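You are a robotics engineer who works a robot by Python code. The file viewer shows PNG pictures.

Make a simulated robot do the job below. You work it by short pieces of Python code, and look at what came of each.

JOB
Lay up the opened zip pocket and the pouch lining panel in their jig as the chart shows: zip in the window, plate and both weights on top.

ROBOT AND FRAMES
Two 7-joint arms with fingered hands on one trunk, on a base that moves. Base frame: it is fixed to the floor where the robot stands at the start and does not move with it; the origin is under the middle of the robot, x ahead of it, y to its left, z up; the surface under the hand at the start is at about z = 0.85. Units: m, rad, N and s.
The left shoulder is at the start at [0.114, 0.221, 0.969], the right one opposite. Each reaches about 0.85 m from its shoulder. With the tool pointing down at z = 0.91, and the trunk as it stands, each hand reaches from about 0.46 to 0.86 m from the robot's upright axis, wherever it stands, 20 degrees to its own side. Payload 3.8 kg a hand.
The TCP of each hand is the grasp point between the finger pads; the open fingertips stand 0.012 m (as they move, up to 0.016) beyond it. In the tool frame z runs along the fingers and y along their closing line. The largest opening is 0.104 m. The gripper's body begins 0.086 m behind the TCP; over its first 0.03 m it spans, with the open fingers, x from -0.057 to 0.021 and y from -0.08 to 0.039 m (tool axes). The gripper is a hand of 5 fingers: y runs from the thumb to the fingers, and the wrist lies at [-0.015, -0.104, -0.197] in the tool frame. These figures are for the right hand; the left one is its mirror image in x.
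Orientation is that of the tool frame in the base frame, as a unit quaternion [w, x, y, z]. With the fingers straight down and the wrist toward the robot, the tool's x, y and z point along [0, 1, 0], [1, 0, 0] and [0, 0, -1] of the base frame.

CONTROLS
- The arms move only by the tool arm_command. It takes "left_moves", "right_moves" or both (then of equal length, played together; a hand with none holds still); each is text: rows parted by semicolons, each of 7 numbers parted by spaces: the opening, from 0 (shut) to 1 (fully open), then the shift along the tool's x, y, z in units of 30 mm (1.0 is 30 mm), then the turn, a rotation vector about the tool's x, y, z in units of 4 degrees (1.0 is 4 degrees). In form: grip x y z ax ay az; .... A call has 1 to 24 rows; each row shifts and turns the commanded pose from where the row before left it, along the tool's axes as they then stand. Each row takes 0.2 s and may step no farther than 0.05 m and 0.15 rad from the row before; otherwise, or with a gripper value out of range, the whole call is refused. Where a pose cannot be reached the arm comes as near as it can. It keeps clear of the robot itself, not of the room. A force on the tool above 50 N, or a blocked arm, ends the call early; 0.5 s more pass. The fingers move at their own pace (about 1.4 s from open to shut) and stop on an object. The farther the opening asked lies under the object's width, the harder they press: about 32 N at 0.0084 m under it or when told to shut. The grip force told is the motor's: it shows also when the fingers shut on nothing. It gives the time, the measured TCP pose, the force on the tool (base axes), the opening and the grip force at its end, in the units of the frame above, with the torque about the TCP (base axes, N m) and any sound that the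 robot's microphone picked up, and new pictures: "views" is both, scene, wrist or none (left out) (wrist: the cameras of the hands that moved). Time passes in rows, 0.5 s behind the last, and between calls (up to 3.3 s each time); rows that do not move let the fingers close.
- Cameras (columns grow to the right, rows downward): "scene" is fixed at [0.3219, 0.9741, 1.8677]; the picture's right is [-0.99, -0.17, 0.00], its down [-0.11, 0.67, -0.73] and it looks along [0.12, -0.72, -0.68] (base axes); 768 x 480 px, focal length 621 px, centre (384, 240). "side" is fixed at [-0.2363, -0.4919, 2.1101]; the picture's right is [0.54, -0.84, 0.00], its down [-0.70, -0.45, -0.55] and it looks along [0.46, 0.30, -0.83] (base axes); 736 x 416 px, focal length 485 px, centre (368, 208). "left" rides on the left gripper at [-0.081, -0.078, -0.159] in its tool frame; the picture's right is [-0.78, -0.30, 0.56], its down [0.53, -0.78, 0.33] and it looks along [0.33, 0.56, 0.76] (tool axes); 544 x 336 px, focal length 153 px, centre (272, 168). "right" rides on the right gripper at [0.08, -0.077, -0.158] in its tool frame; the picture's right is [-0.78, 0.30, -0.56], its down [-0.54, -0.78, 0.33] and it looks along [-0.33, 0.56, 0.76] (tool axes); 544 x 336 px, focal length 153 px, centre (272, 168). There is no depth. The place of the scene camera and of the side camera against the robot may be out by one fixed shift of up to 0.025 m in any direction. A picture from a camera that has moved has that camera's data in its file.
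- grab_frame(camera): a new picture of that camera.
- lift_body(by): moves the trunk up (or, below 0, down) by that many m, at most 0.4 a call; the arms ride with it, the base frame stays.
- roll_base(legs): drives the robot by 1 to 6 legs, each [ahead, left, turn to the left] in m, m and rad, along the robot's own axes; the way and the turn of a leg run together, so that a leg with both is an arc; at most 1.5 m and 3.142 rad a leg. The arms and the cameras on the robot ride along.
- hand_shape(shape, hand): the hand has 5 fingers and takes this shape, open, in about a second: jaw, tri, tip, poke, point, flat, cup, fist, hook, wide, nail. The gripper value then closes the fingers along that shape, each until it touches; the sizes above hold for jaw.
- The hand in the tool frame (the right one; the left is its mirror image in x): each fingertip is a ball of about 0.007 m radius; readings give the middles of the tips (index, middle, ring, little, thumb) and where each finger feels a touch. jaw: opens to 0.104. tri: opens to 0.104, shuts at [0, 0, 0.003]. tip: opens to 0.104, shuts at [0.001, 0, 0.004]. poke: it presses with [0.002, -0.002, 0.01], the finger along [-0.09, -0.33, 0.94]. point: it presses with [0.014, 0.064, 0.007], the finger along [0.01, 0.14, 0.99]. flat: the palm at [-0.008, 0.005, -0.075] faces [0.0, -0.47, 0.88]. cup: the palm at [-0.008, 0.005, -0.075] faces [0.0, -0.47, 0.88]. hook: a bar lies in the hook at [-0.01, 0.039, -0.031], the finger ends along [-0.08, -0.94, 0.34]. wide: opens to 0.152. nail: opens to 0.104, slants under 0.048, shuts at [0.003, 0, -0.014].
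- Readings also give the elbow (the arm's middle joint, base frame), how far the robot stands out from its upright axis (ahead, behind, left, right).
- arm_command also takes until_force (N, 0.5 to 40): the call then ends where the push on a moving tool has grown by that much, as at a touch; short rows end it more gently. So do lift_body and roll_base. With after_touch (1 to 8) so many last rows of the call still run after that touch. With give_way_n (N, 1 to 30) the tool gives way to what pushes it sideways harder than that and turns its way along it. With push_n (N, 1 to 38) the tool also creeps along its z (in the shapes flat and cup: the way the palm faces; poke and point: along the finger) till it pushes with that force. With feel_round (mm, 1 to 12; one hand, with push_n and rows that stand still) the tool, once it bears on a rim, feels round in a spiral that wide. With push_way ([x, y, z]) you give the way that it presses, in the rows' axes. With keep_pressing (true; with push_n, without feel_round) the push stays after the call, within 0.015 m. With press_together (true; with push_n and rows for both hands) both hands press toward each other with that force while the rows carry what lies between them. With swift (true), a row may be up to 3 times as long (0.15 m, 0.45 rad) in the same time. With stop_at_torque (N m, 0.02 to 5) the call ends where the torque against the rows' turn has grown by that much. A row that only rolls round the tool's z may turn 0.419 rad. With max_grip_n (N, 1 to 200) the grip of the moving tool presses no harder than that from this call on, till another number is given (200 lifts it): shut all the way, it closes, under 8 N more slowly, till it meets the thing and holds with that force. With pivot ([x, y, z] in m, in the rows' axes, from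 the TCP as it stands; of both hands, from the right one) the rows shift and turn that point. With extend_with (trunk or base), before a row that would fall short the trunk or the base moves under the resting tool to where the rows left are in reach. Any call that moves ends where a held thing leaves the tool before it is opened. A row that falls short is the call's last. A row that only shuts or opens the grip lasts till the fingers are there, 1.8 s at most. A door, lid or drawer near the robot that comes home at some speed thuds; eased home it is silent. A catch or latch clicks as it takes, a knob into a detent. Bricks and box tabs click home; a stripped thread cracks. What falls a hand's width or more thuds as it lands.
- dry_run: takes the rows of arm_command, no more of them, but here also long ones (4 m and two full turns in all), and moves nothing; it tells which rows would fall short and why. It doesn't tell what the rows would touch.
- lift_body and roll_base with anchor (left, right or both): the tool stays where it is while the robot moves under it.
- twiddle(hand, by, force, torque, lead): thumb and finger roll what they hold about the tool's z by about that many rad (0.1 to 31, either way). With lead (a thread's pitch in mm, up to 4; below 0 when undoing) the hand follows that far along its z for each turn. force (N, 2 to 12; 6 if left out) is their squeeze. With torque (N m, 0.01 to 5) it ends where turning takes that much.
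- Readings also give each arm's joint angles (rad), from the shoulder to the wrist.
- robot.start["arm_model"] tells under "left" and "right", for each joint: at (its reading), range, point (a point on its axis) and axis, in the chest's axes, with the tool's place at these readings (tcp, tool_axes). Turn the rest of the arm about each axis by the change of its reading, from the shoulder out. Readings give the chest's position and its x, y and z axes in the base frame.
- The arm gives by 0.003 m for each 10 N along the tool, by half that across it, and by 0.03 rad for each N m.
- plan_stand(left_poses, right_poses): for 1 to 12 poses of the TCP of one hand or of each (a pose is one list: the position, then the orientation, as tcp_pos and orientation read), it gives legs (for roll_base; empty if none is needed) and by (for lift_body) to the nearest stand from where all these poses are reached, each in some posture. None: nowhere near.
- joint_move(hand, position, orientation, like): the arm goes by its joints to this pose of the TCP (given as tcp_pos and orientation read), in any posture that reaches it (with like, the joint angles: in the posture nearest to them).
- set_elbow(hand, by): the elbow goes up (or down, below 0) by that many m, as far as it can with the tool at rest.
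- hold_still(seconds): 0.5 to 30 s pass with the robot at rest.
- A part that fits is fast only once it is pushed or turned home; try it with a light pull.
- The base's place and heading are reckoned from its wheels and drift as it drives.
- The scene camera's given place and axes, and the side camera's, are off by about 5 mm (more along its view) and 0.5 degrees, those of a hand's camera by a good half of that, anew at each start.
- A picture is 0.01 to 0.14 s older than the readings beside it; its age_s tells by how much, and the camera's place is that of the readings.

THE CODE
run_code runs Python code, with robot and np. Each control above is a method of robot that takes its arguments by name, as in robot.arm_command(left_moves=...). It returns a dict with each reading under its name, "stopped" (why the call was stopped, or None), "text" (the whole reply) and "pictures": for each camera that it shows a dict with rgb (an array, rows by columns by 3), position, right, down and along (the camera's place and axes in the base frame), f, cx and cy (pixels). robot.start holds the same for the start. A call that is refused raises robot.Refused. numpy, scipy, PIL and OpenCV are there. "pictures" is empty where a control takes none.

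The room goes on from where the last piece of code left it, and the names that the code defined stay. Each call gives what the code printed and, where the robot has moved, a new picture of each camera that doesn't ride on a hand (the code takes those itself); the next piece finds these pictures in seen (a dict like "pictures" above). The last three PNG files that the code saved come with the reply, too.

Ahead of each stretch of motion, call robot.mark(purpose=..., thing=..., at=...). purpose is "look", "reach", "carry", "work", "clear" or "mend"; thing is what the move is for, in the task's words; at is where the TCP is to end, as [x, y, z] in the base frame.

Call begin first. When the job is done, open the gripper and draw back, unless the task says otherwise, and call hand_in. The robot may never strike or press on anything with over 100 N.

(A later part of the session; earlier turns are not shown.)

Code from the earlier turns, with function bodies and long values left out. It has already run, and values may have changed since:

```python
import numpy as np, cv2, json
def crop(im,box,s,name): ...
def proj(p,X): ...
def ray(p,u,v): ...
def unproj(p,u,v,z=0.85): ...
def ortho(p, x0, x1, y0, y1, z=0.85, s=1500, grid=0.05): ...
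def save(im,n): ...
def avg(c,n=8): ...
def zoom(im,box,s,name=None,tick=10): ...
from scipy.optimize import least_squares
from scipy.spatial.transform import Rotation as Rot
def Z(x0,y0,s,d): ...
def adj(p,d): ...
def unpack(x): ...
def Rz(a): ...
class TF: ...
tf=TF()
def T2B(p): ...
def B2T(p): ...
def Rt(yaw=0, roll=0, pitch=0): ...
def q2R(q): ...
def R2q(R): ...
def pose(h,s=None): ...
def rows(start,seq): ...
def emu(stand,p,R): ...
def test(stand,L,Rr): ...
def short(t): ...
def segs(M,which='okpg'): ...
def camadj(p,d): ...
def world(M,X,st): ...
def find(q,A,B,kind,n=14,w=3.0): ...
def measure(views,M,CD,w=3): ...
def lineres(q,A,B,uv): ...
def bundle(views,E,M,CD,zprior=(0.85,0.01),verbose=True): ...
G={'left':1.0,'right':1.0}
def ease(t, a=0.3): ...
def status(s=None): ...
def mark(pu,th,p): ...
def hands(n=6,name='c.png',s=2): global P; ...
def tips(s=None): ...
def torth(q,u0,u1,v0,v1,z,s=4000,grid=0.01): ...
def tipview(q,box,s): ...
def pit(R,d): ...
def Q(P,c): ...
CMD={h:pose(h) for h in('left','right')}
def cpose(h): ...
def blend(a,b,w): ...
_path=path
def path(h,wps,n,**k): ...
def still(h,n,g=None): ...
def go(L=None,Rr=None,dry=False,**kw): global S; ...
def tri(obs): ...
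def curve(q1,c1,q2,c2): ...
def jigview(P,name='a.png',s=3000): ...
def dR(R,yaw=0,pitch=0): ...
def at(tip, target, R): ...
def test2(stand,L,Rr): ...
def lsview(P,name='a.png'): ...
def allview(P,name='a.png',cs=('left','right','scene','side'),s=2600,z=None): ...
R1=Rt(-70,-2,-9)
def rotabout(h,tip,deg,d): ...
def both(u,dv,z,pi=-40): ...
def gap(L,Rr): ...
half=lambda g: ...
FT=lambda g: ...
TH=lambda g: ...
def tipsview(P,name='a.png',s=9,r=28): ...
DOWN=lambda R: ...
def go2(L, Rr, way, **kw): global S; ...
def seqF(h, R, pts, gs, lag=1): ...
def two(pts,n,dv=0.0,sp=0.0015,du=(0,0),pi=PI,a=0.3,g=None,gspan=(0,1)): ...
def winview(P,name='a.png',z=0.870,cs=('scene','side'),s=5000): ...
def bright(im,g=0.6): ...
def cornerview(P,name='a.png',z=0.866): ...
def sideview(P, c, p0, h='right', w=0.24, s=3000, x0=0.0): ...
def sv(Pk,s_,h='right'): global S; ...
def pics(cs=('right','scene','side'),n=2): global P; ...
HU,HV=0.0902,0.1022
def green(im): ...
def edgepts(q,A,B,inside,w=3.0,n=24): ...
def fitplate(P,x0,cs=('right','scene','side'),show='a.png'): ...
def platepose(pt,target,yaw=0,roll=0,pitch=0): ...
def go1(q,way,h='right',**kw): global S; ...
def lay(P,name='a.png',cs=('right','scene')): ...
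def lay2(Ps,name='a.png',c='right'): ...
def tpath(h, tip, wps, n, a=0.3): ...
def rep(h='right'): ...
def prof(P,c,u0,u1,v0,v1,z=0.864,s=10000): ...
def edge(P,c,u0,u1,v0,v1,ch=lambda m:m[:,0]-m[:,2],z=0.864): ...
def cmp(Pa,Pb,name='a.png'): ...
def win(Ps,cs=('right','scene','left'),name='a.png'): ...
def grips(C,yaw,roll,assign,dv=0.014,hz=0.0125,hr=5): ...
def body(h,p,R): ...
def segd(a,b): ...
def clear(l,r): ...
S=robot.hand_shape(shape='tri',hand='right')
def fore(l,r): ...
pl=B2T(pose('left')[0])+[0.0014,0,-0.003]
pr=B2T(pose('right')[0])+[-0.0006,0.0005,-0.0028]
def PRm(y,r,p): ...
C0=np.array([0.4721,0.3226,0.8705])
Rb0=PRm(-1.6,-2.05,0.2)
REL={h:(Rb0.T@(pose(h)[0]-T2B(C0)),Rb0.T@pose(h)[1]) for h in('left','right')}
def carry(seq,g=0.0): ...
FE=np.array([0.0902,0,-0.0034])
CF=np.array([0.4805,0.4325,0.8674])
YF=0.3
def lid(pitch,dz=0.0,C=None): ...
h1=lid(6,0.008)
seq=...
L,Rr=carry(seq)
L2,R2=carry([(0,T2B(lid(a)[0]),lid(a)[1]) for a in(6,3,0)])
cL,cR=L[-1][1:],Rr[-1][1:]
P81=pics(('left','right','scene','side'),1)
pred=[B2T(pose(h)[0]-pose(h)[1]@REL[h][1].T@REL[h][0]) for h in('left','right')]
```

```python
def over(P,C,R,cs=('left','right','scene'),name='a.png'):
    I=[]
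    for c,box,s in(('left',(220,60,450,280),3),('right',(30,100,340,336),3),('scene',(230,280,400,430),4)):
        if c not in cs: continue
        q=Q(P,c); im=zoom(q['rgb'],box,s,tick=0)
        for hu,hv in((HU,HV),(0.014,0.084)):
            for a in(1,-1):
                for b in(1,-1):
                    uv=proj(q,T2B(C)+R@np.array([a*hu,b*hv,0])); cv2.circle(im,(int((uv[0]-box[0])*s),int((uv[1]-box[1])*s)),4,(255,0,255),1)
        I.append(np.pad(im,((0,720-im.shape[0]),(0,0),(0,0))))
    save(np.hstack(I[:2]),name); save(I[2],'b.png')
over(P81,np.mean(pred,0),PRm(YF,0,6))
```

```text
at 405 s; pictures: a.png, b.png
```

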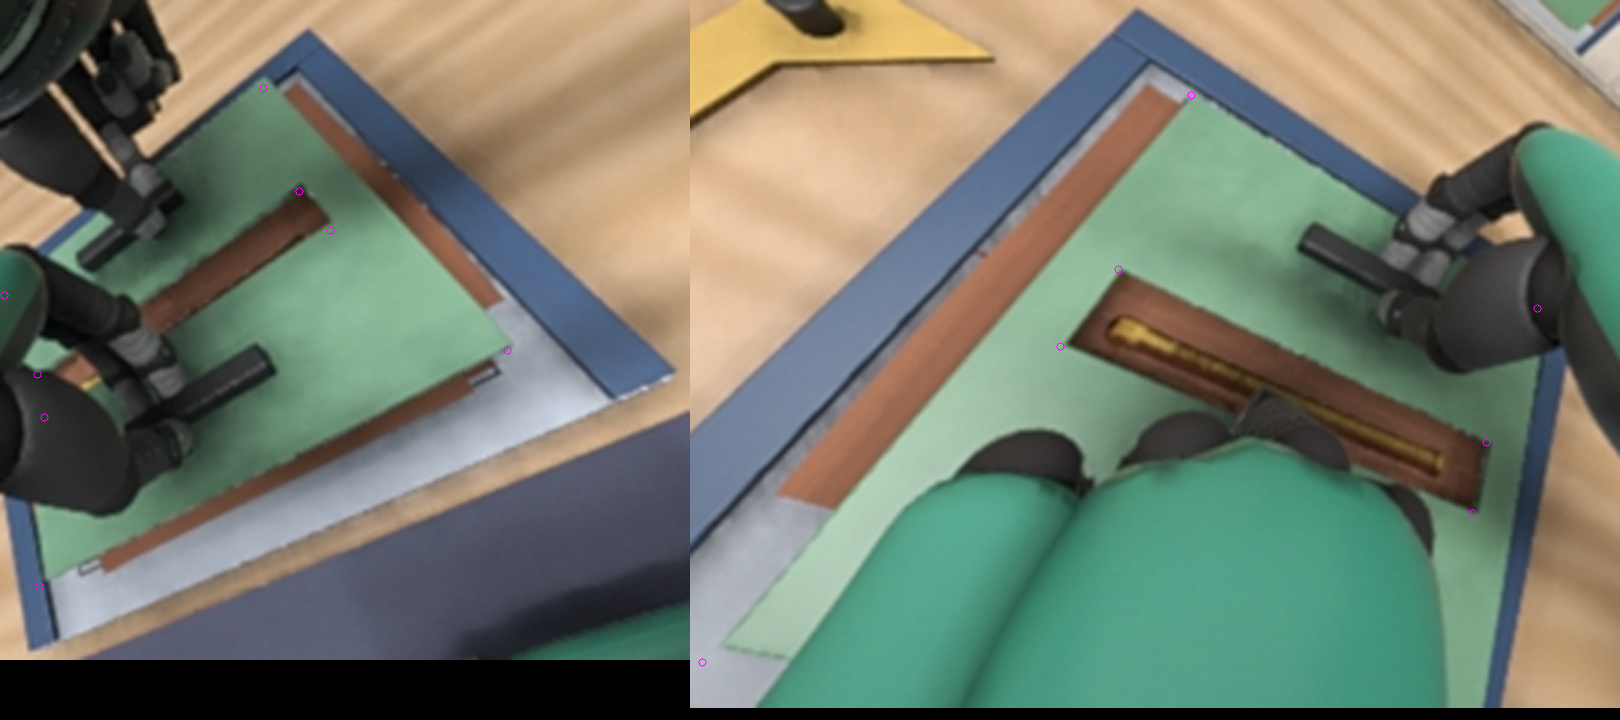

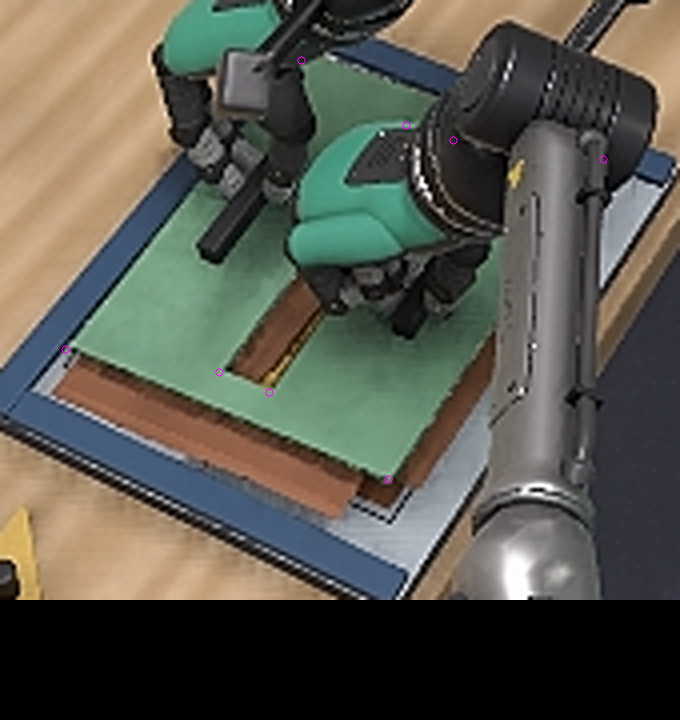

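```python
obs=[('right',(HU,HV),(197.3,132)),('right',(-HU,HV),(41.3,316)),('right',(.014,.084),(173.3,190)),('right',(-.014,.084),(156.3,214.7)),('right',(.014,-.084),(295.7,247)),('right',(-.014,-.084),(292.3,270.3)),
('left',(HU,-HV),(309.3,85.7)),('left',(-HU,-HV),(390.7,175.3)),('left',(-HU,HV),(236,254)),('scene',(HU,HV),(247.75,367.25)),('scene',(-HU,HV),(327.5,400.25))]
qq={c:Q(P81,c) for c in('left','right','scene')}
def f(x): return np.concatenate([proj(qq[c],T2B(x[:3])+PRm(*x[3:])@np.array([*a,0]))-np.array(uv) for c,a,uv in obs])
r=least_squares(f,[*np.mean(pred,0),YF,0,6],x_scale=[.001]*3+[.5]*3); print(r.x.round(4),r.fun.round(1))
print('bottom corners',[round(float((T2B(r.x[:3])+PRm(*r.x[3:])@np.array([a*HU,b*HV,-0.0034]))[2]),4) for a in(1,-1) for b in(1,-1)])
```

```text
[ 0.4825  0.431   0.8844  0.3414 -1.2518  5.2162] [ 1.1  0.5  0.6  0.5  1.1  0.  -0.9  0.7  1.1  0.2 -0.   0.5 -1.6  1.7 -0.9  0.3 -0.5  0.2 -1.1 -0.1 -0.3  0.3]
bottom corners [0.8706, 0.875, 0.887, 0.8914]
at 405 s; pictures: none, as the robot has not moved
```

```python
CF=np.array([0.4798,0.4333,0.8674])
def lid(pitch,dz=0.0,roll=0):
    e=T2B(CF)+PRm(YF,0,0)@FE+[0,0,dz]; R=PRm(YF,roll,pitch); return (0,e-R@FE,R)
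seq=[lid(6,0.0065,0.5),lid(6,0.003,1.0),lid(6,0.0,1.0),lid(5.9,-0.0012,1.0)]
seq+=[lid(6*(1-e),-0.0012+0.0006*e,1.0-0.4*e) for e in ease(np.arange(1,10)/9,0.25)]
seq+=[seq[-1]]*2
L,Rr=carry(seq)
mark('carry','window plate',(B2T(L[-1][1])+B2T(Rr[-1][1]))/2)
go(L,Rr); CMD['left']=L[-1][1:]; CMD['right']=Rr[-1][1:]; rep('left'); rep('right')
P82=pics(('left','right','scene'),2)
pred=[B2T(pose(h)[0]-pose(h)[1]@REL[h][1].T@REL[h][0]) for h in('left','right')]; print('pred',pred)
win([P82],cs=('right','scene','left'))
save(np.hstack([bright(torth(Q(P82,c),0.37,0.60,0.295,0.575,0.866,2500),0.8) for c in ('right','left')]),'b.png')
```

```text
t 408.2 stopped: None
left tcp [0.4234 0.4466 0.8793] ypr [ 0.1 -1.5 -2. ] F [ 1.5164 -0.762   3.2   ] T [ 0.    0.   -0.01] w 0.0066 gf 20.0
   index [0.4332 0.4389 0.8761] thumb [0.4125 0.4465 0.8765] tool [-0.0076  0.0097  0.0037] [ 0.     -0.011   0.0024] q [-0.272, 2.105, 0.976, 2.382, 1.382, -1.197, 1.356]
right tcp [0.5342 0.4187 0.8811] ypr [0.4 3.2 0.3] F [-0.5363  0.6651 -2.    ] T [-0.0033 -0.0538  0.    ] w 0.0054 gf 20.0
   index [0.5442 0.4283 0.8777] thumb [0.5239 0.4198 0.8782] tool [0.0093 0.0101 0.0039] [ 0.001  -0.0102  0.003 ] q [2.311, 0.091, -1.703, 1.443, -1.813, 1.34, -1.717]
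  > left_mean force: [0.64, -1.64, 3.05]
  > left_touch: [[-0.0074, 0.0054, 0.0041], [0.0082, 0.0062, 0.0026], -, -, [-0.0016, -0.0057, 0.0035]]
  > right_mean force: [-1.65, 0.96, -1.61]
  > right_touch: [[0.0093, 0.0054, 0.0038], [-0.0075, 0.0047, 0.0032], -, -, [0.0016, -0.0072, 0.0028]]
  > left joints allow a turn about the tool's z of: [2.793, -0.873]
  > right joints allow a turn about the tool's z of: [1.047, -0.873]
 tips [[0.4332, 0.4389, 0.8761], [0.4334, 0.4539, 0.8758], [0.4161, 0.4731, 0.9445], [0.4151, 0.4852, 0.9481], [0.4125, 0.4465, 0.8765]]
 touch [[0.4289, 0.4391, 0.8756], [0.4297, 0.4548, 0.8767], None, None, [0.4178, 0.4449, 0.8756]]
 meanF [ 1.12 -1.36  3.05]
 tips [[0.5442, 0.4283, 0.8777], [0.5443, 0.4114, 0.8771], [0.5298, 0.3904, 0.9452], [0.5299, 0.3778, 0.9499], [0.5239, 0.4198, 0.8782]]
 touch [[0.5395, 0.4283, 0.8778], [0.5389, 0.4114, 0.8775], None, None, [0.5269, 0.4204, 0.8784]]
 meanF [-1.87  0.39 -1.61]
pred [array([0.4791, 0.4326, 0.8672]), array([0.479 , 0.432 , 0.8672])]
at 408 s; pictures: scene, side, a.png, b.png
```

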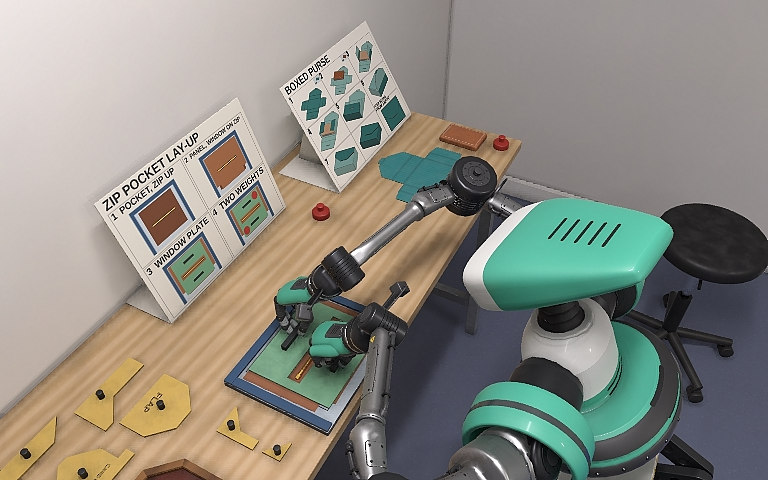

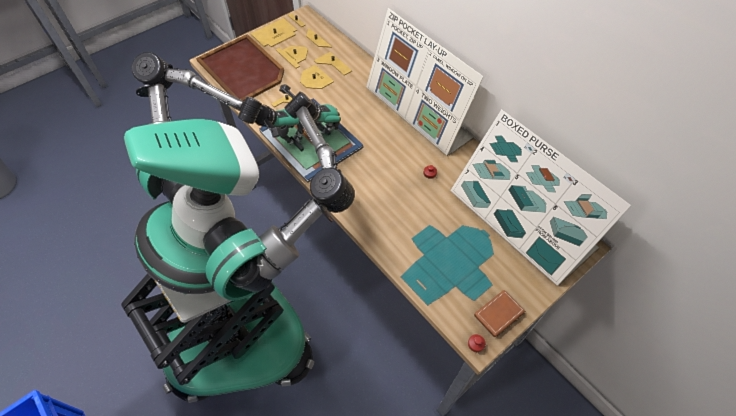

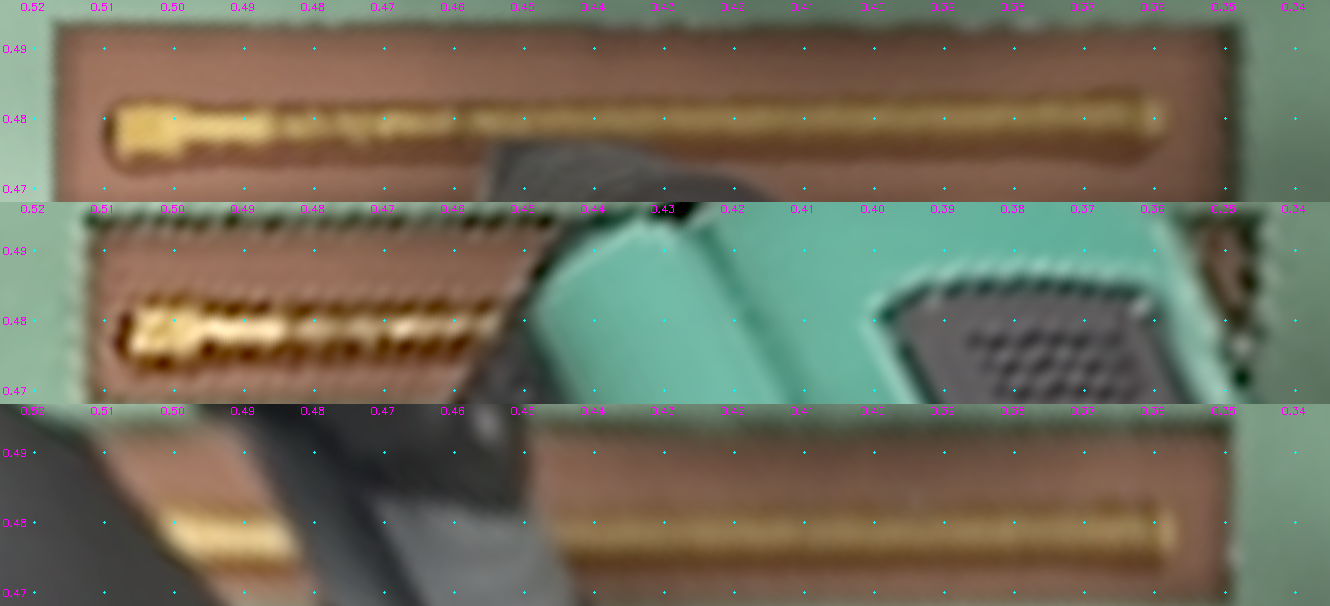

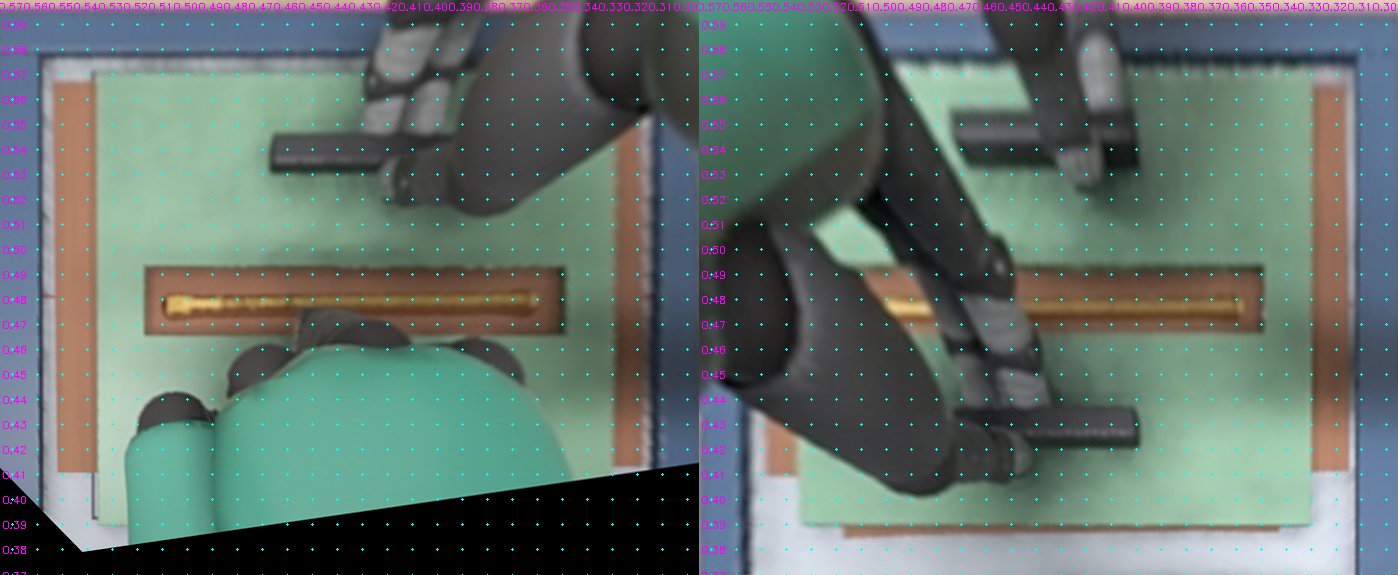

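```python
P83=pics(('scene','side'),3)
I=[]
for c in('scene','side'):
    I.append(np.hstack([torth(Q(P83,c),u-0.04,u+0.04,v-0.04,v+0.04,z,4300) for (u,v) in((0.696,0.0735),(0.405,-0.407)) for z in(0.864,0.881)]))
save(np.vstack(I),'a.png')
cL,cR=CMD['left'],CMD['right']; pl,pr=B2T(cL[0]),B2T(cR[0])
RW1=Rt(-10,0,0); W1=np.array([0.696,0.0735,0.877])
L0=[(0.0,cL[0]+[0,0,0.0004],cL[1])]+[(0.3,cL[0]+[0,0,0.0008],cL[1])]*3
R0_=[(0.0,cR[0]+[0,0,-0.001],cR[1])]+[(0.3,cR[0]+[0,0,-0.0005],cR[1])]*3
G['left']=G['right']=0.3
L1=path('left',[(pl+[0,0,0.022],cL[1]),(pl+[-0.018,0.02,0.04],Rt(-6,-2,-3)),([0.385,0.57,0.96],Rt(-20,-2,-3)),([0.37,0.70,0.99],Rt(-20,0,-3))],17,g=0.5,gspan=(0.3,0.6),start=L0[-1][1:],a=0.3)
R1=path('right',[(pr+[0,0,0.025],cR[1]),(pr+[0.02,-0.02,0.05],Rt(0,3,0)),([0.63,0.22,0.955],Rt(-5,0,0)),(W1+[-0.003,0.003,0.045],RW1)],17,g=0.5,gspan=(0.3,0.6),start=R0_[-1][1:],a=0.3)
G['left']=G['right']=0.0
L=L0+L1; Rr=R0_+R1
for a,b in list(zip(L,Rr))[3:14]: print(B2T(a[1]).round(3),B2T(b[1]).round(3),clear((B2T(a[1]),a[2]),(B2T(b[1]),b[2]))[0])
go(L,Rr,dry=True)
```

```text
Traceback (most recent call last):
  File "code158", line 4, in <module>
    I.append(np.hstack([torth(Q(P83,c),u-0.04,u+0.04,v-0.04,v+0.04,z,4300) for (u,v) in((0.696,0.0735),(0.405,-0.407)) for z in(0.864,0.881)]))
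             ~~~~~~~~~^^^^^^^^^^^^^^^^^^^^^^^^^^^^^^^^^^^^^^^^^^^^^^^^^^^^^^^^^^^^^^^^^^^^^^^^^^^^^^^^^^^^^^^^^^^^^^^^^^^^^^^^^^^^^^^^^^^^^^^^
ValueError: all the input array dimensions except for the concatenation axis must match exactly, but along dimension 0, the array at index 0 has size 344 and the array at index 2 has size 343
at 408 s; pictures: none, as the robot has not moved
```

```python
I=[]
for c in('scene','side'):
    I.append(np.hstack([torth(Q(P83,c),u-0.04,u+0.04,v-0.04,v+0.04,z,4300)[:340,:340] for (u,v) in((0.696,0.0735),(0.405,-0.407)) for z in(0.864,0.881)]))
save(np.vstack(I),'a.png')
cL,cR=CMD['left'],CMD['right']; pl,pr=B2T(cL[0]),B2T(cR[0])
RW1=Rt(-10,0,0); W1=np.array([0.696,0.0735,0.877])
L0=[(0.0,cL[0]+[0,0,0.0004],cL[1])]+[(0.3,cL[0]+[0,0,0.0008],cL[1])]*3
R0_=[(0.0,cR[0]+[0,0,-0.001],cR[1])]+[(0.3,cR[0]+[0,0,-0.0005],cR[1])]*3
G['left']=G['right']=0.3
L1=path('left',[(pl+[0,0,0.022],cL[1]),(pl+[-0.018,0.02,0.04],Rt(-6,-2,-3)),([0.385,0.57,0.96],Rt(-20,-2,-3)),([0.37,0.70,0.99],Rt(-20,0,-3))],17,g=0.5,gspan=(0.3,0.6),start=L0[-1][1:],a=0.3)
R1=path('right',[(pr+[0,0,0.025],cR[1]),(pr+[0.02,-0.02,0.05],Rt(0,3,0)),([0.63,0.22,0.955],Rt(-5,0,0)),(W1+[-0.003,0.003,0.045],RW1)],17,g=0.5,gspan=(0.3,0.6),start=R0_[-1][1:],a=0.3)
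G['left']=G['right']=0.0
L=L0+L1; Rr=R0_+R1
for a,b in list(zip(L,Rr))[3:14]: print(B2T(a[1]).round(3),B2T(b[1]).round(3),clear((B2T(a[1]),a[2]),(B2T(b[1]),b[2]))[0])
go(L,Rr,dry=True)
```

```text
[0.424 0.447 0.88 ] [0.535 0.42  0.88 ] (0.025, 'fing', 'thumb')
[0.424 0.447 0.883] [0.535 0.42  0.885] (0.025, 'fing', 'thumb')
[0.424 0.447 0.892] [0.535 0.42  0.896] (0.025, 'fing', 'thumb')
[0.424 0.447 0.903] [0.536 0.419 0.912] (0.028, 'fing', 'thumb')
[0.415 0.455 0.912] [0.552 0.404 0.929] (0.06, 'fing', 'thumb')
[0.405 0.471 0.921] [0.565 0.381 0.937] (0.073, 'palmA', 'cam')
[0.4   0.489 0.93 ] [0.578 0.351 0.944] (0.095, 'palmA', 'cam')
[0.395 0.51  0.939] [0.591 0.317 0.949] (0.131, 'palmA', 'cam')
[0.391 0.532 0.948] [0.605 0.283 0.952] (0.176, 'palmA', 'cam')
[0.388 0.555 0.955] [0.618 0.249 0.954] (0.226, 'palmA', 'cam')
[0.383 0.579 0.963] [0.632 0.216 0.955] (0.278, 'fing', 'cam')
left max step 0.0273
right max step 0.0371
every row is in reach
at 408 s; pictures: scene, side, a.png
```

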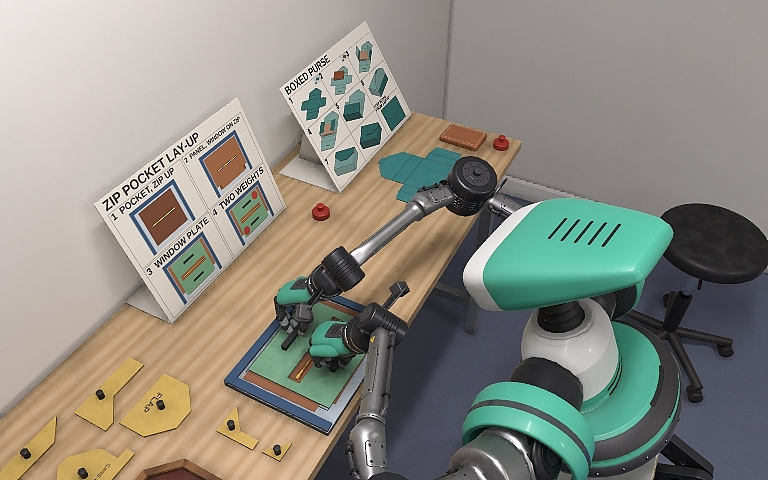

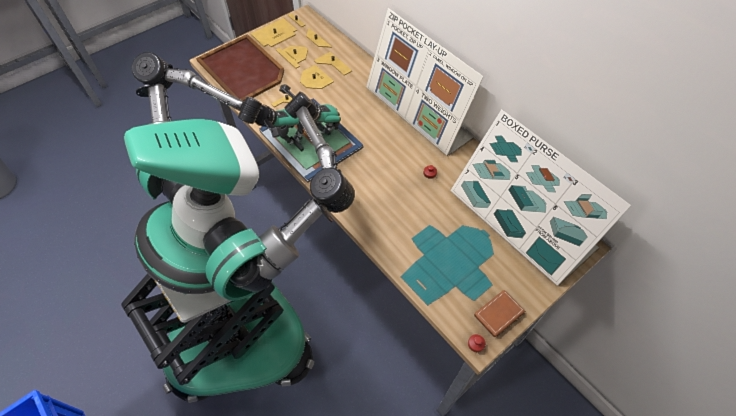

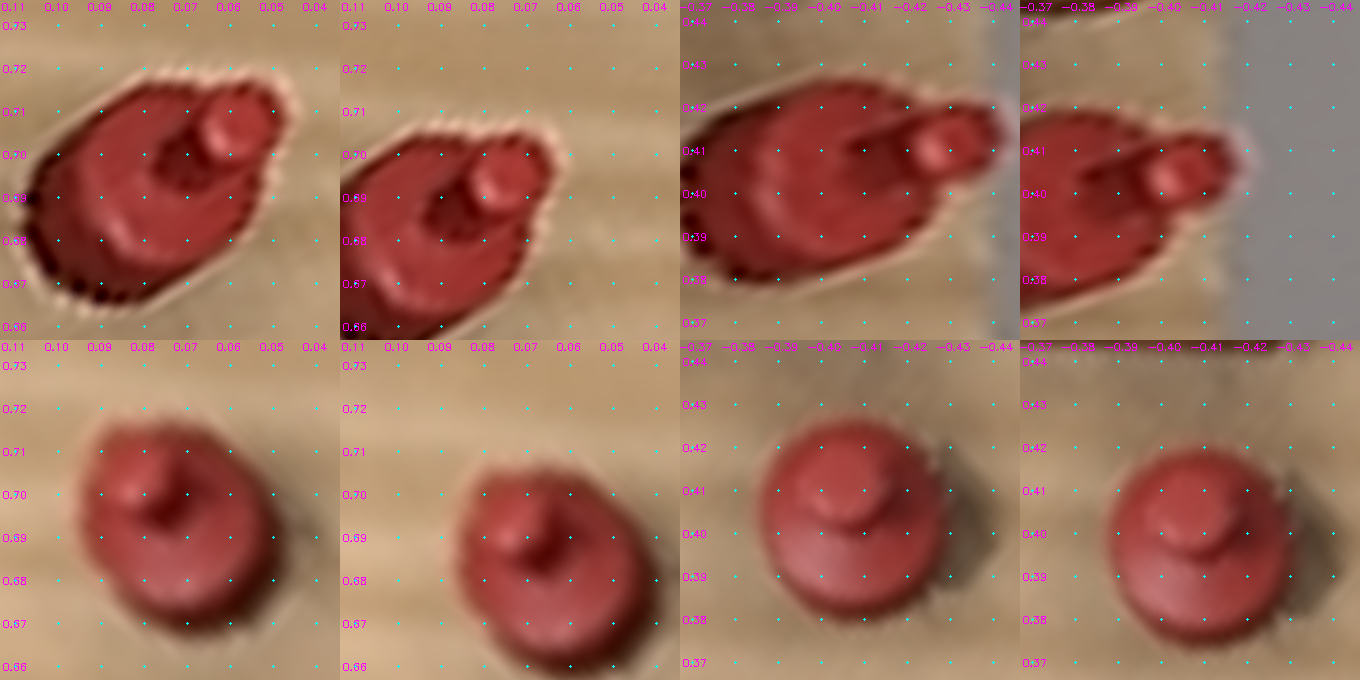

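```python
mark('clear','window plate',(pl+pr)/2+[0,0,0.025])
go(L0,R0_)
print(S['left_gripper_width'],S['right_gripper_width'])
if min(S['left_gripper_width'],S['right_gripper_width'])>0.02:
    mark('reach','weight',W1)
    go(L1,R1); rep('right')
    P84=pics(('right','scene','side','left'),3)
    save(np.hstack([torth(Q(P84,'right'),0.656,0.736,0.0335,0.1135,z,6000)[:478,:478] for z in(0.864,0.881)]),'a.png')
    save(np.hstack([bright(torth(Q(P84,c),0.37,0.60,0.295,0.575,0.866,2600),0.8) for c in ('scene','side')]),'b.png')
    save(cv2.resize(P84['right']['rgb'],None,fx=2,fy=2,interpolation=cv2.INTER_CUBIC),'c.png')
```

```text
t 410.5 stopped: None
left tcp [0.4235 0.4477 0.882 ] ypr [ 0.1 -1.5 -1.7] F [-1.3284 -0.1238  5.3   ] T [-0.0123  0.1645  0.    ] w 0.0312 gf 0.1
   index [0.4462 0.4377 0.8783] thumb [0.3968 0.4477 0.8775] tool [-0.0099  0.0225  0.0046] [ 0.0001 -0.0269  0.0037] q [-0.272, 2.107, 0.977, 2.379, 1.395, -1.199, 1.351]
right tcp [0.5342 0.4187 0.8808] ypr [0.4 3.2 0.3] F [-0.1905 -0.3791 -0.2   ] T [0.0253 0.0189 0.06  ] w 0.0334 gf 0.2
   index [0.5569 0.4282 0.8769] thumb [0.5096 0.419  0.8785] tool [0.0091 0.0228 0.0043] [ 0.0003 -0.0245  0.0024] q [2.311, 0.091, -1.705, 1.442, -1.813, 1.34, -1.717]
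  > left_mean force: [0.08, -0.23, 3.66]
  > left_touch: [-, -, -, -, [-0.0028, -0.0316, 0.0109]]
  > right_mean force: [-0.09, -0.06, 0.25]
  > left joints allow a turn about the tool's z of: [2.793, -0.873]
  > right joints allow a turn about the tool's z of: [1.047, -0.873]
0.0312 0.0334
t 414.2 stopped: None
left tcp [0.3699 0.6997 0.9903] ypr [-20.2  -0.3  -3.2] F [-0.0314  0.0949 -0.5   ] T [-0.0221  0.0032 -0.01  ] w 0.0517 gf 0.1
   index [0.3984 0.6802 0.9888] thumb [0.3384 0.7116 0.9853] tool [-0.0085  0.0334  0.0034] [ 0.0003 -0.0339  0.0031] q [0.04, 1.365, 1.127, 2.021, 1.745, -1.669, 0.021]
right tcp [0.6916 0.0757 0.9218] ypr [-10.2   0.   -0.2] F [-0.3137  1.2655 -0.3   ] T [-0.0095 -0.0031  0.01  ] w 0.0516 gf 0.1
   index [0.7258 0.079  0.9173] thumb [0.6585 0.0822 0.9192] tool [0.0092 0.033  0.0046] [ 0.0005 -0.0338  0.0025] q [2.276, 0.593, -1.721, 1.129, -1.765, 1.239, -2.388]
  > left joints allow a turn about the tool's z of: [1.571, -1.222]
  > right joints allow a turn about the tool's z of: [1.047, -0.349]
 tips [[0.7258, 0.079, 0.9173], [0.7219, 0.0615, 0.9179], [0.681, 0.0526, 0.9764], [0.6767, 0.0419, 0.9834], [0.6585, 0.0822, 0.9192]]
at 414 s; pictures: scene, side, a.png, b.png, c.png
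```

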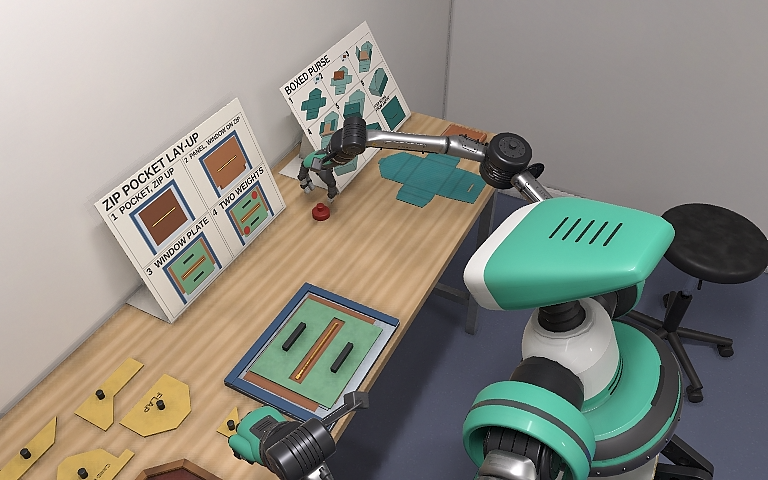

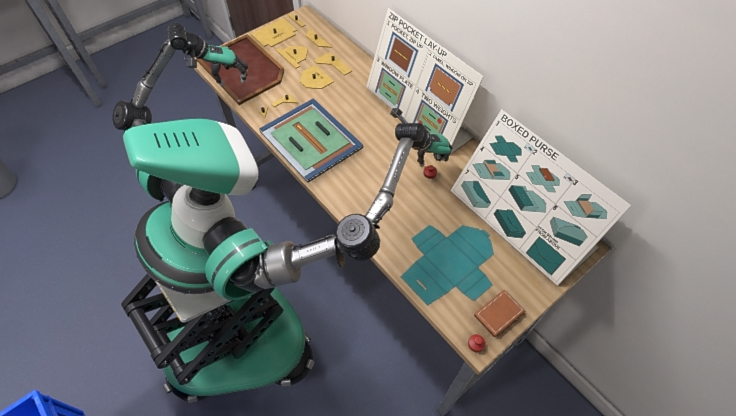

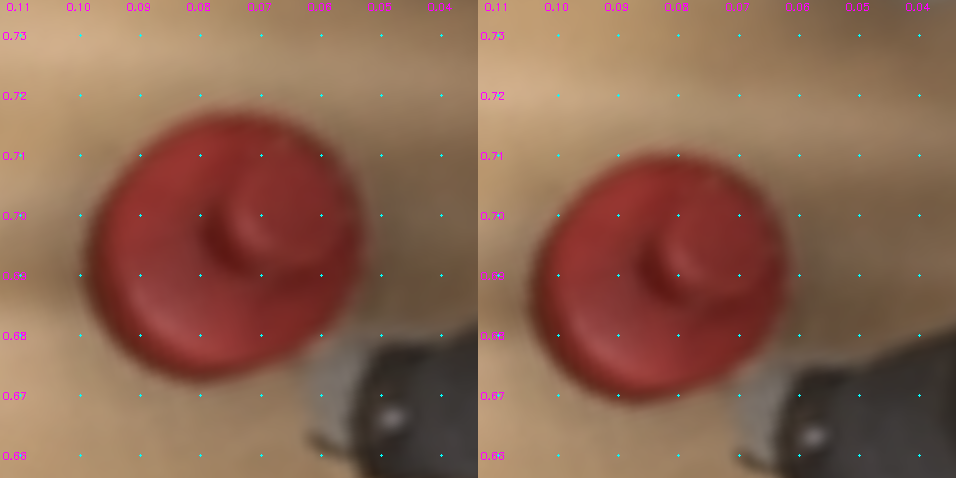

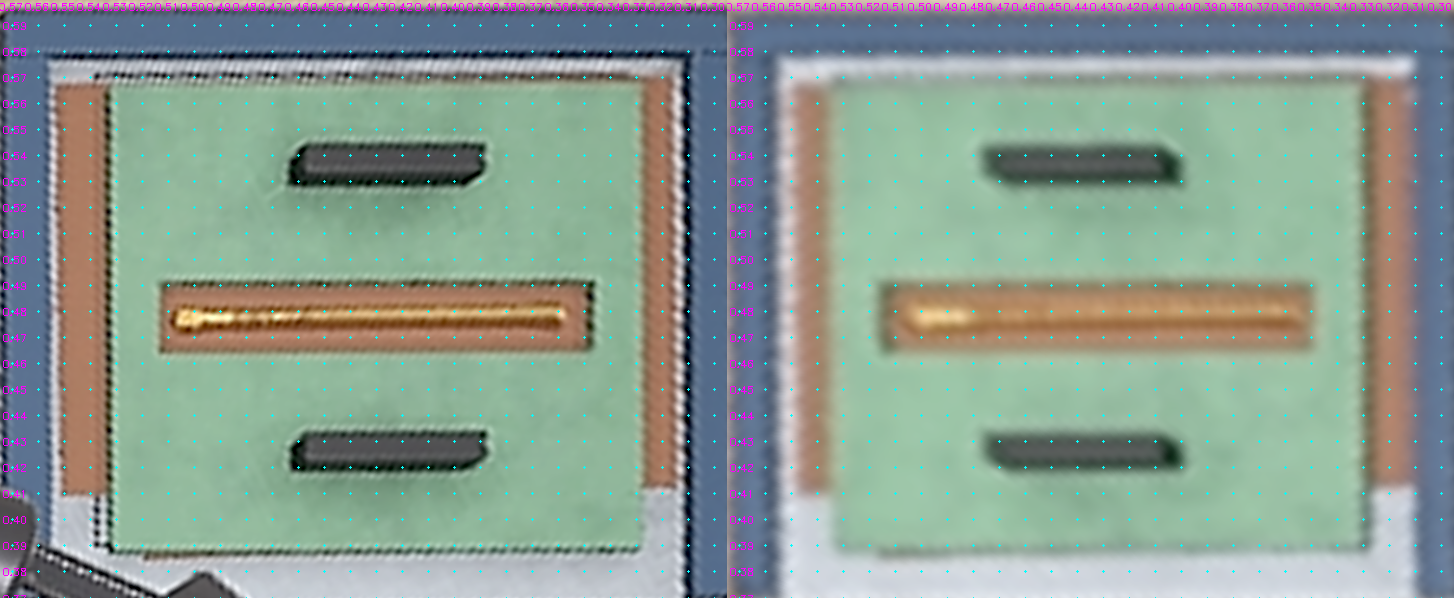

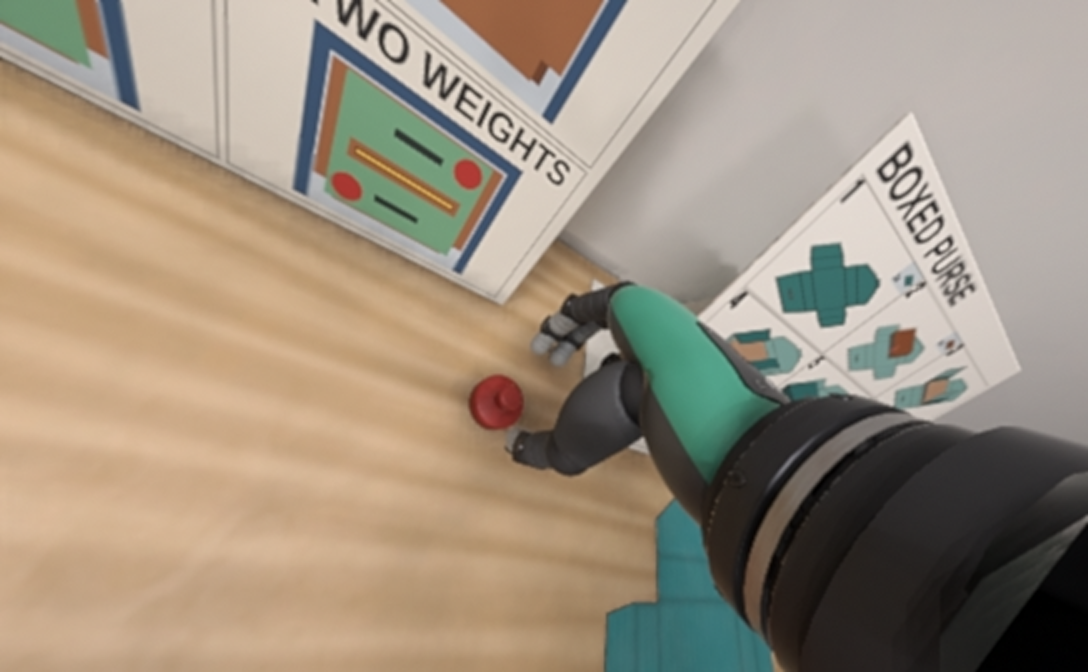

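```python
x84=fitplate(P84,[0.478,0.4325,0.8674,0,0,0],cs=('scene','side'))
W1=np.array([0.6960,0.0733,0.8785])
q=path('right',[(W1+[0,0,0.015],RW1),(W1,RW1)],6,g=0.32,gspan=(0,0.3))
q+=[(0.0,*q[-1][1:])]*2
go(None,q,dry=True)
mark('reach','weight',W1)
go(None,q,max_grip_n=20); rep('right')
```

```text
plate top centre [0.4767 0.431  0.8668] yaw,roll,pitch [-0.03 -0.1   0.6 ] [('scene', 0, 24, -0.11), ('scene', 1, 23, 0.0), ('scene', 2, 22, -0.16), ('scene', 3, 24, 0.14), ('side', 0, 24, 0.28), ('side', 1, 23, -0.13), ('side', 2, 24, -0.31), ('side', 3, 24, 0.22)]
right max step 0.0104
every row is in reach
t 417.2 stopped: None
left tcp [0.37   0.6995 0.99  ] ypr [-20.1  -0.2  -3.1] F [-0.4753 -0.4734  0.6   ] T [0.038  0.0126 0.    ] w 0.0517 gf 0.1
   index [0.3986 0.6799 0.9884] thumb [0.3385 0.7113 0.9851] tool [-0.0085  0.0334  0.0034] [ 0.0003 -0.0339  0.0031] q [0.04, 1.365, 1.127, 2.023, 1.744, -1.669, 0.023]
right tcp [0.6967 0.072  0.8803] ypr [-10.2  -0.1  -0.4] F [0.2534 0.1892 0.6   ] T [ 0.0379 -0.019  -0.01  ] w 0.0075 gf 14.2
   index [0.7083 0.0783 0.8754] thumb [0.6817 0.0739 0.8776] tool [0.0082 0.0103 0.005 ] [-0.0008 -0.0151  0.0026] q [2.215, 0.621, -1.744, 1.175, -1.808, 1.171, -2.344]
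  > left_mean force: [0.22, 0.1, 0.3]
  > right_mean force: [0.63, -0.28, 0.5]
  > right_touch: [[0.0066, 0.0067, 0.0051], [-0.0055, 0.0065, 0.0031], -, -, [0.0, -0.0094, 0.002]]
  > right joints allow a turn about the tool's z of: [1.047, -0.349]
 tips [[0.7083, 0.0783, 0.8754], [0.704, 0.0623, 0.8771], [0.6851, 0.0487, 0.9379], [0.6825, 0.0389, 0.9444], [0.6817, 0.0739, 0.8776]]
 touch [[0.7045, 0.0773, 0.8752], [0.7021, 0.0655, 0.8772], None, None, [0.6874, 0.0737, 0.8782]]
 meanF [ 0.69 -0.07  0.5 ]
at 417 s; pictures: scene, side
```

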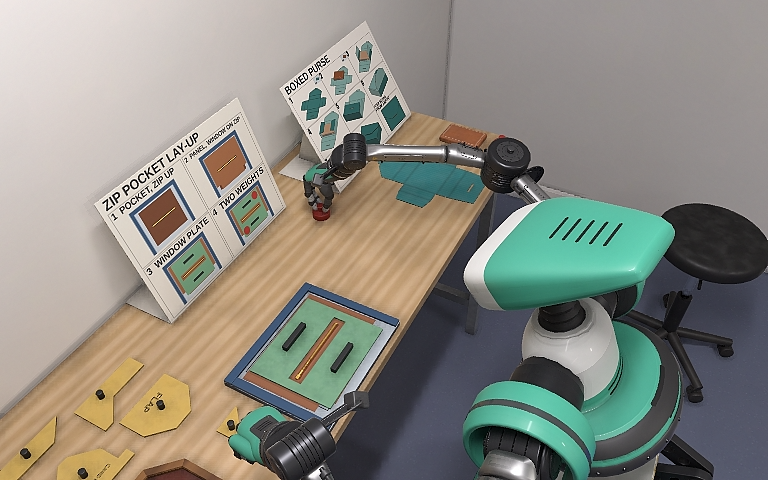

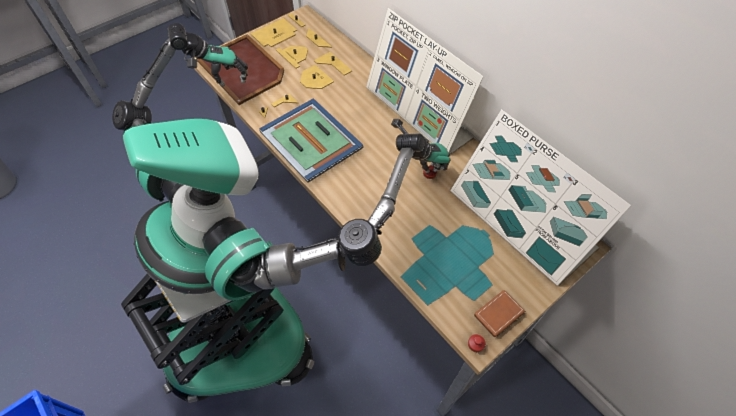

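```python
pw=B2T(pose('right')[0]); HW=pw[2]-0.850
T1=np.array([0.539,0.363,0.8674+HW]); print(T1)
mark('carry','weight',T1)
q=path('right',[(pw+[-0.001,0.001,0.014],RW1)],3)
go(None,q+[q[-1]]*2); rep('right')
ok=S['stopped'] is None and sum(1 for t in (S.get('right_touch') or []) if t)>=3
if ok:
    q=path('right',[([0.675,0.11,0.918],Rt(-8,0,0)),([0.57,0.305,0.928],Rt(-1,0,0)),(T1+[0.002,-0.004,0.018],Rt(0,0,0)),(T1+[0,0,0.007],Rt(0,0,0))],15,a=0.35)
    go(None,q,dry=True); go(None,q); rep('right')
    P85=pics(('right','scene','side'),2)
    save(np.hstack([bright(torth(Q(P85,c),0.47,0.60,0.30,0.43,0.8674+0.007,3500),0.8) for c in ('right','scene','side')]),'a.png')
    win([P85],cs=('right','scene'),name='b.png')
```

```text
[0.539  0.363  0.8977]
t 418.5 stopped: None
left tcp [0.3702 0.6993 0.9901] ypr [-20.1  -0.2  -3.1] F [-0.4118 -0.347   0.    ] T [-0.0095 -0.0031  0.    ] w 0.0517 gf 0.1
   index [0.3988 0.6798 0.9885] thumb [0.3387 0.7112 0.9852] tool [-0.0085  0.0334  0.0034] [ 0.0003 -0.0339  0.0031] q [0.04, 1.365, 1.127, 2.023, 1.745, -1.669, 0.023]
right tcp [0.6937 0.0711 0.8951] ypr [-10.1  -0.3   0.2] F [ 0.127   0.2527 -1.9   ] T [ 0.019   0.0063 -0.01  ] w 0.0045 gf 20.0
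   index [0.705  0.08   0.8898] thumb [0.681  0.0723 0.8919] tool [0.0108 0.0096 0.0052] [-0.001  -0.0127  0.0032] q [2.234, 0.606, -1.731, 1.147, -1.791, 1.203, -2.37]
  > left_mean force: [0.16, -0.14, -0.02]
  > right_mean force: [0.18, 0.14, -2.4]
  > right_touch: [[0.0081, 0.0074, 0.0038], [-0.0067, 0.0051, 0.0031], -, -, [-0.0004, -0.0084, 0.0018]]
  > right joints allow a turn about the tool's z of: [1.047, -0.349]
 tips [[0.705, 0.08, 0.8898], [0.6984, 0.0596, 0.8919], [0.6839, 0.0474, 0.9603], [0.6823, 0.0361, 0.9652], [0.681, 0.0723, 0.8919]]
 touch [[0.7024, 0.0777, 0.8912], [0.6976, 0.0636, 0.892], None, None, [0.6854, 0.0721, 0.8933]]
 meanF [ 0.13  0.19 -2.4 ]
right max step 0.0362
every row is in reach
t 421.8 stopped: None
left tcp [0.3697 0.6999 0.99  ] ypr [-20.1  -0.2  -3.1] F [-0.4118 -0.347  -0.3   ] T [ 0.0158 -0.0158 -0.02  ] w 0.0517 gf 0.0
   index [0.3983 0.6804 0.9884] thumb [0.3382 0.7117 0.9851] tool [-0.0085  0.0334  0.0034] [ 0.0003 -0.0339  0.0031] q [-0.047, 1.381, 1.222, 2.016, 1.766, -1.66, 0.021]
right tcp [0.5388 0.3616 0.9048] ypr [ 0.2 -0.2 -0.1] F [ 0.5702  0.5048 -2.    ] T [-0.0284  0.0222  0.02  ] w 0.0008 gf 20.3
   index [0.5467 0.375  0.8997] thumb [0.5313 0.3563 0.9035] tool [0.0134 0.0079 0.0051] [-0.0053 -0.0076  0.0013] q [2.374, 0.229, -1.696, 1.539, -1.778, 1.396, -1.801]
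  > right_touch: [[0.0115, 0.0089, 0.0011], -, -, -, [-0.0039, -0.0014, 0.001]]
  > right joints allow a turn about the tool's z of: [1.396, -0.873]
 tips [[0.5467, 0.375, 0.8997], [0.5393, 0.3494, 0.9037], [0.5347, 0.3372, 0.9708], [0.5335, 0.3251, 0.9748], [0.5313, 0.3563, 0.9035]]
 touch [[0.5477, 0.3731, 0.9037], None, None, None, [0.5375, 0.3577, 0.9038]]
at 422 s; pictures: scene, side, a.png, b.png
```

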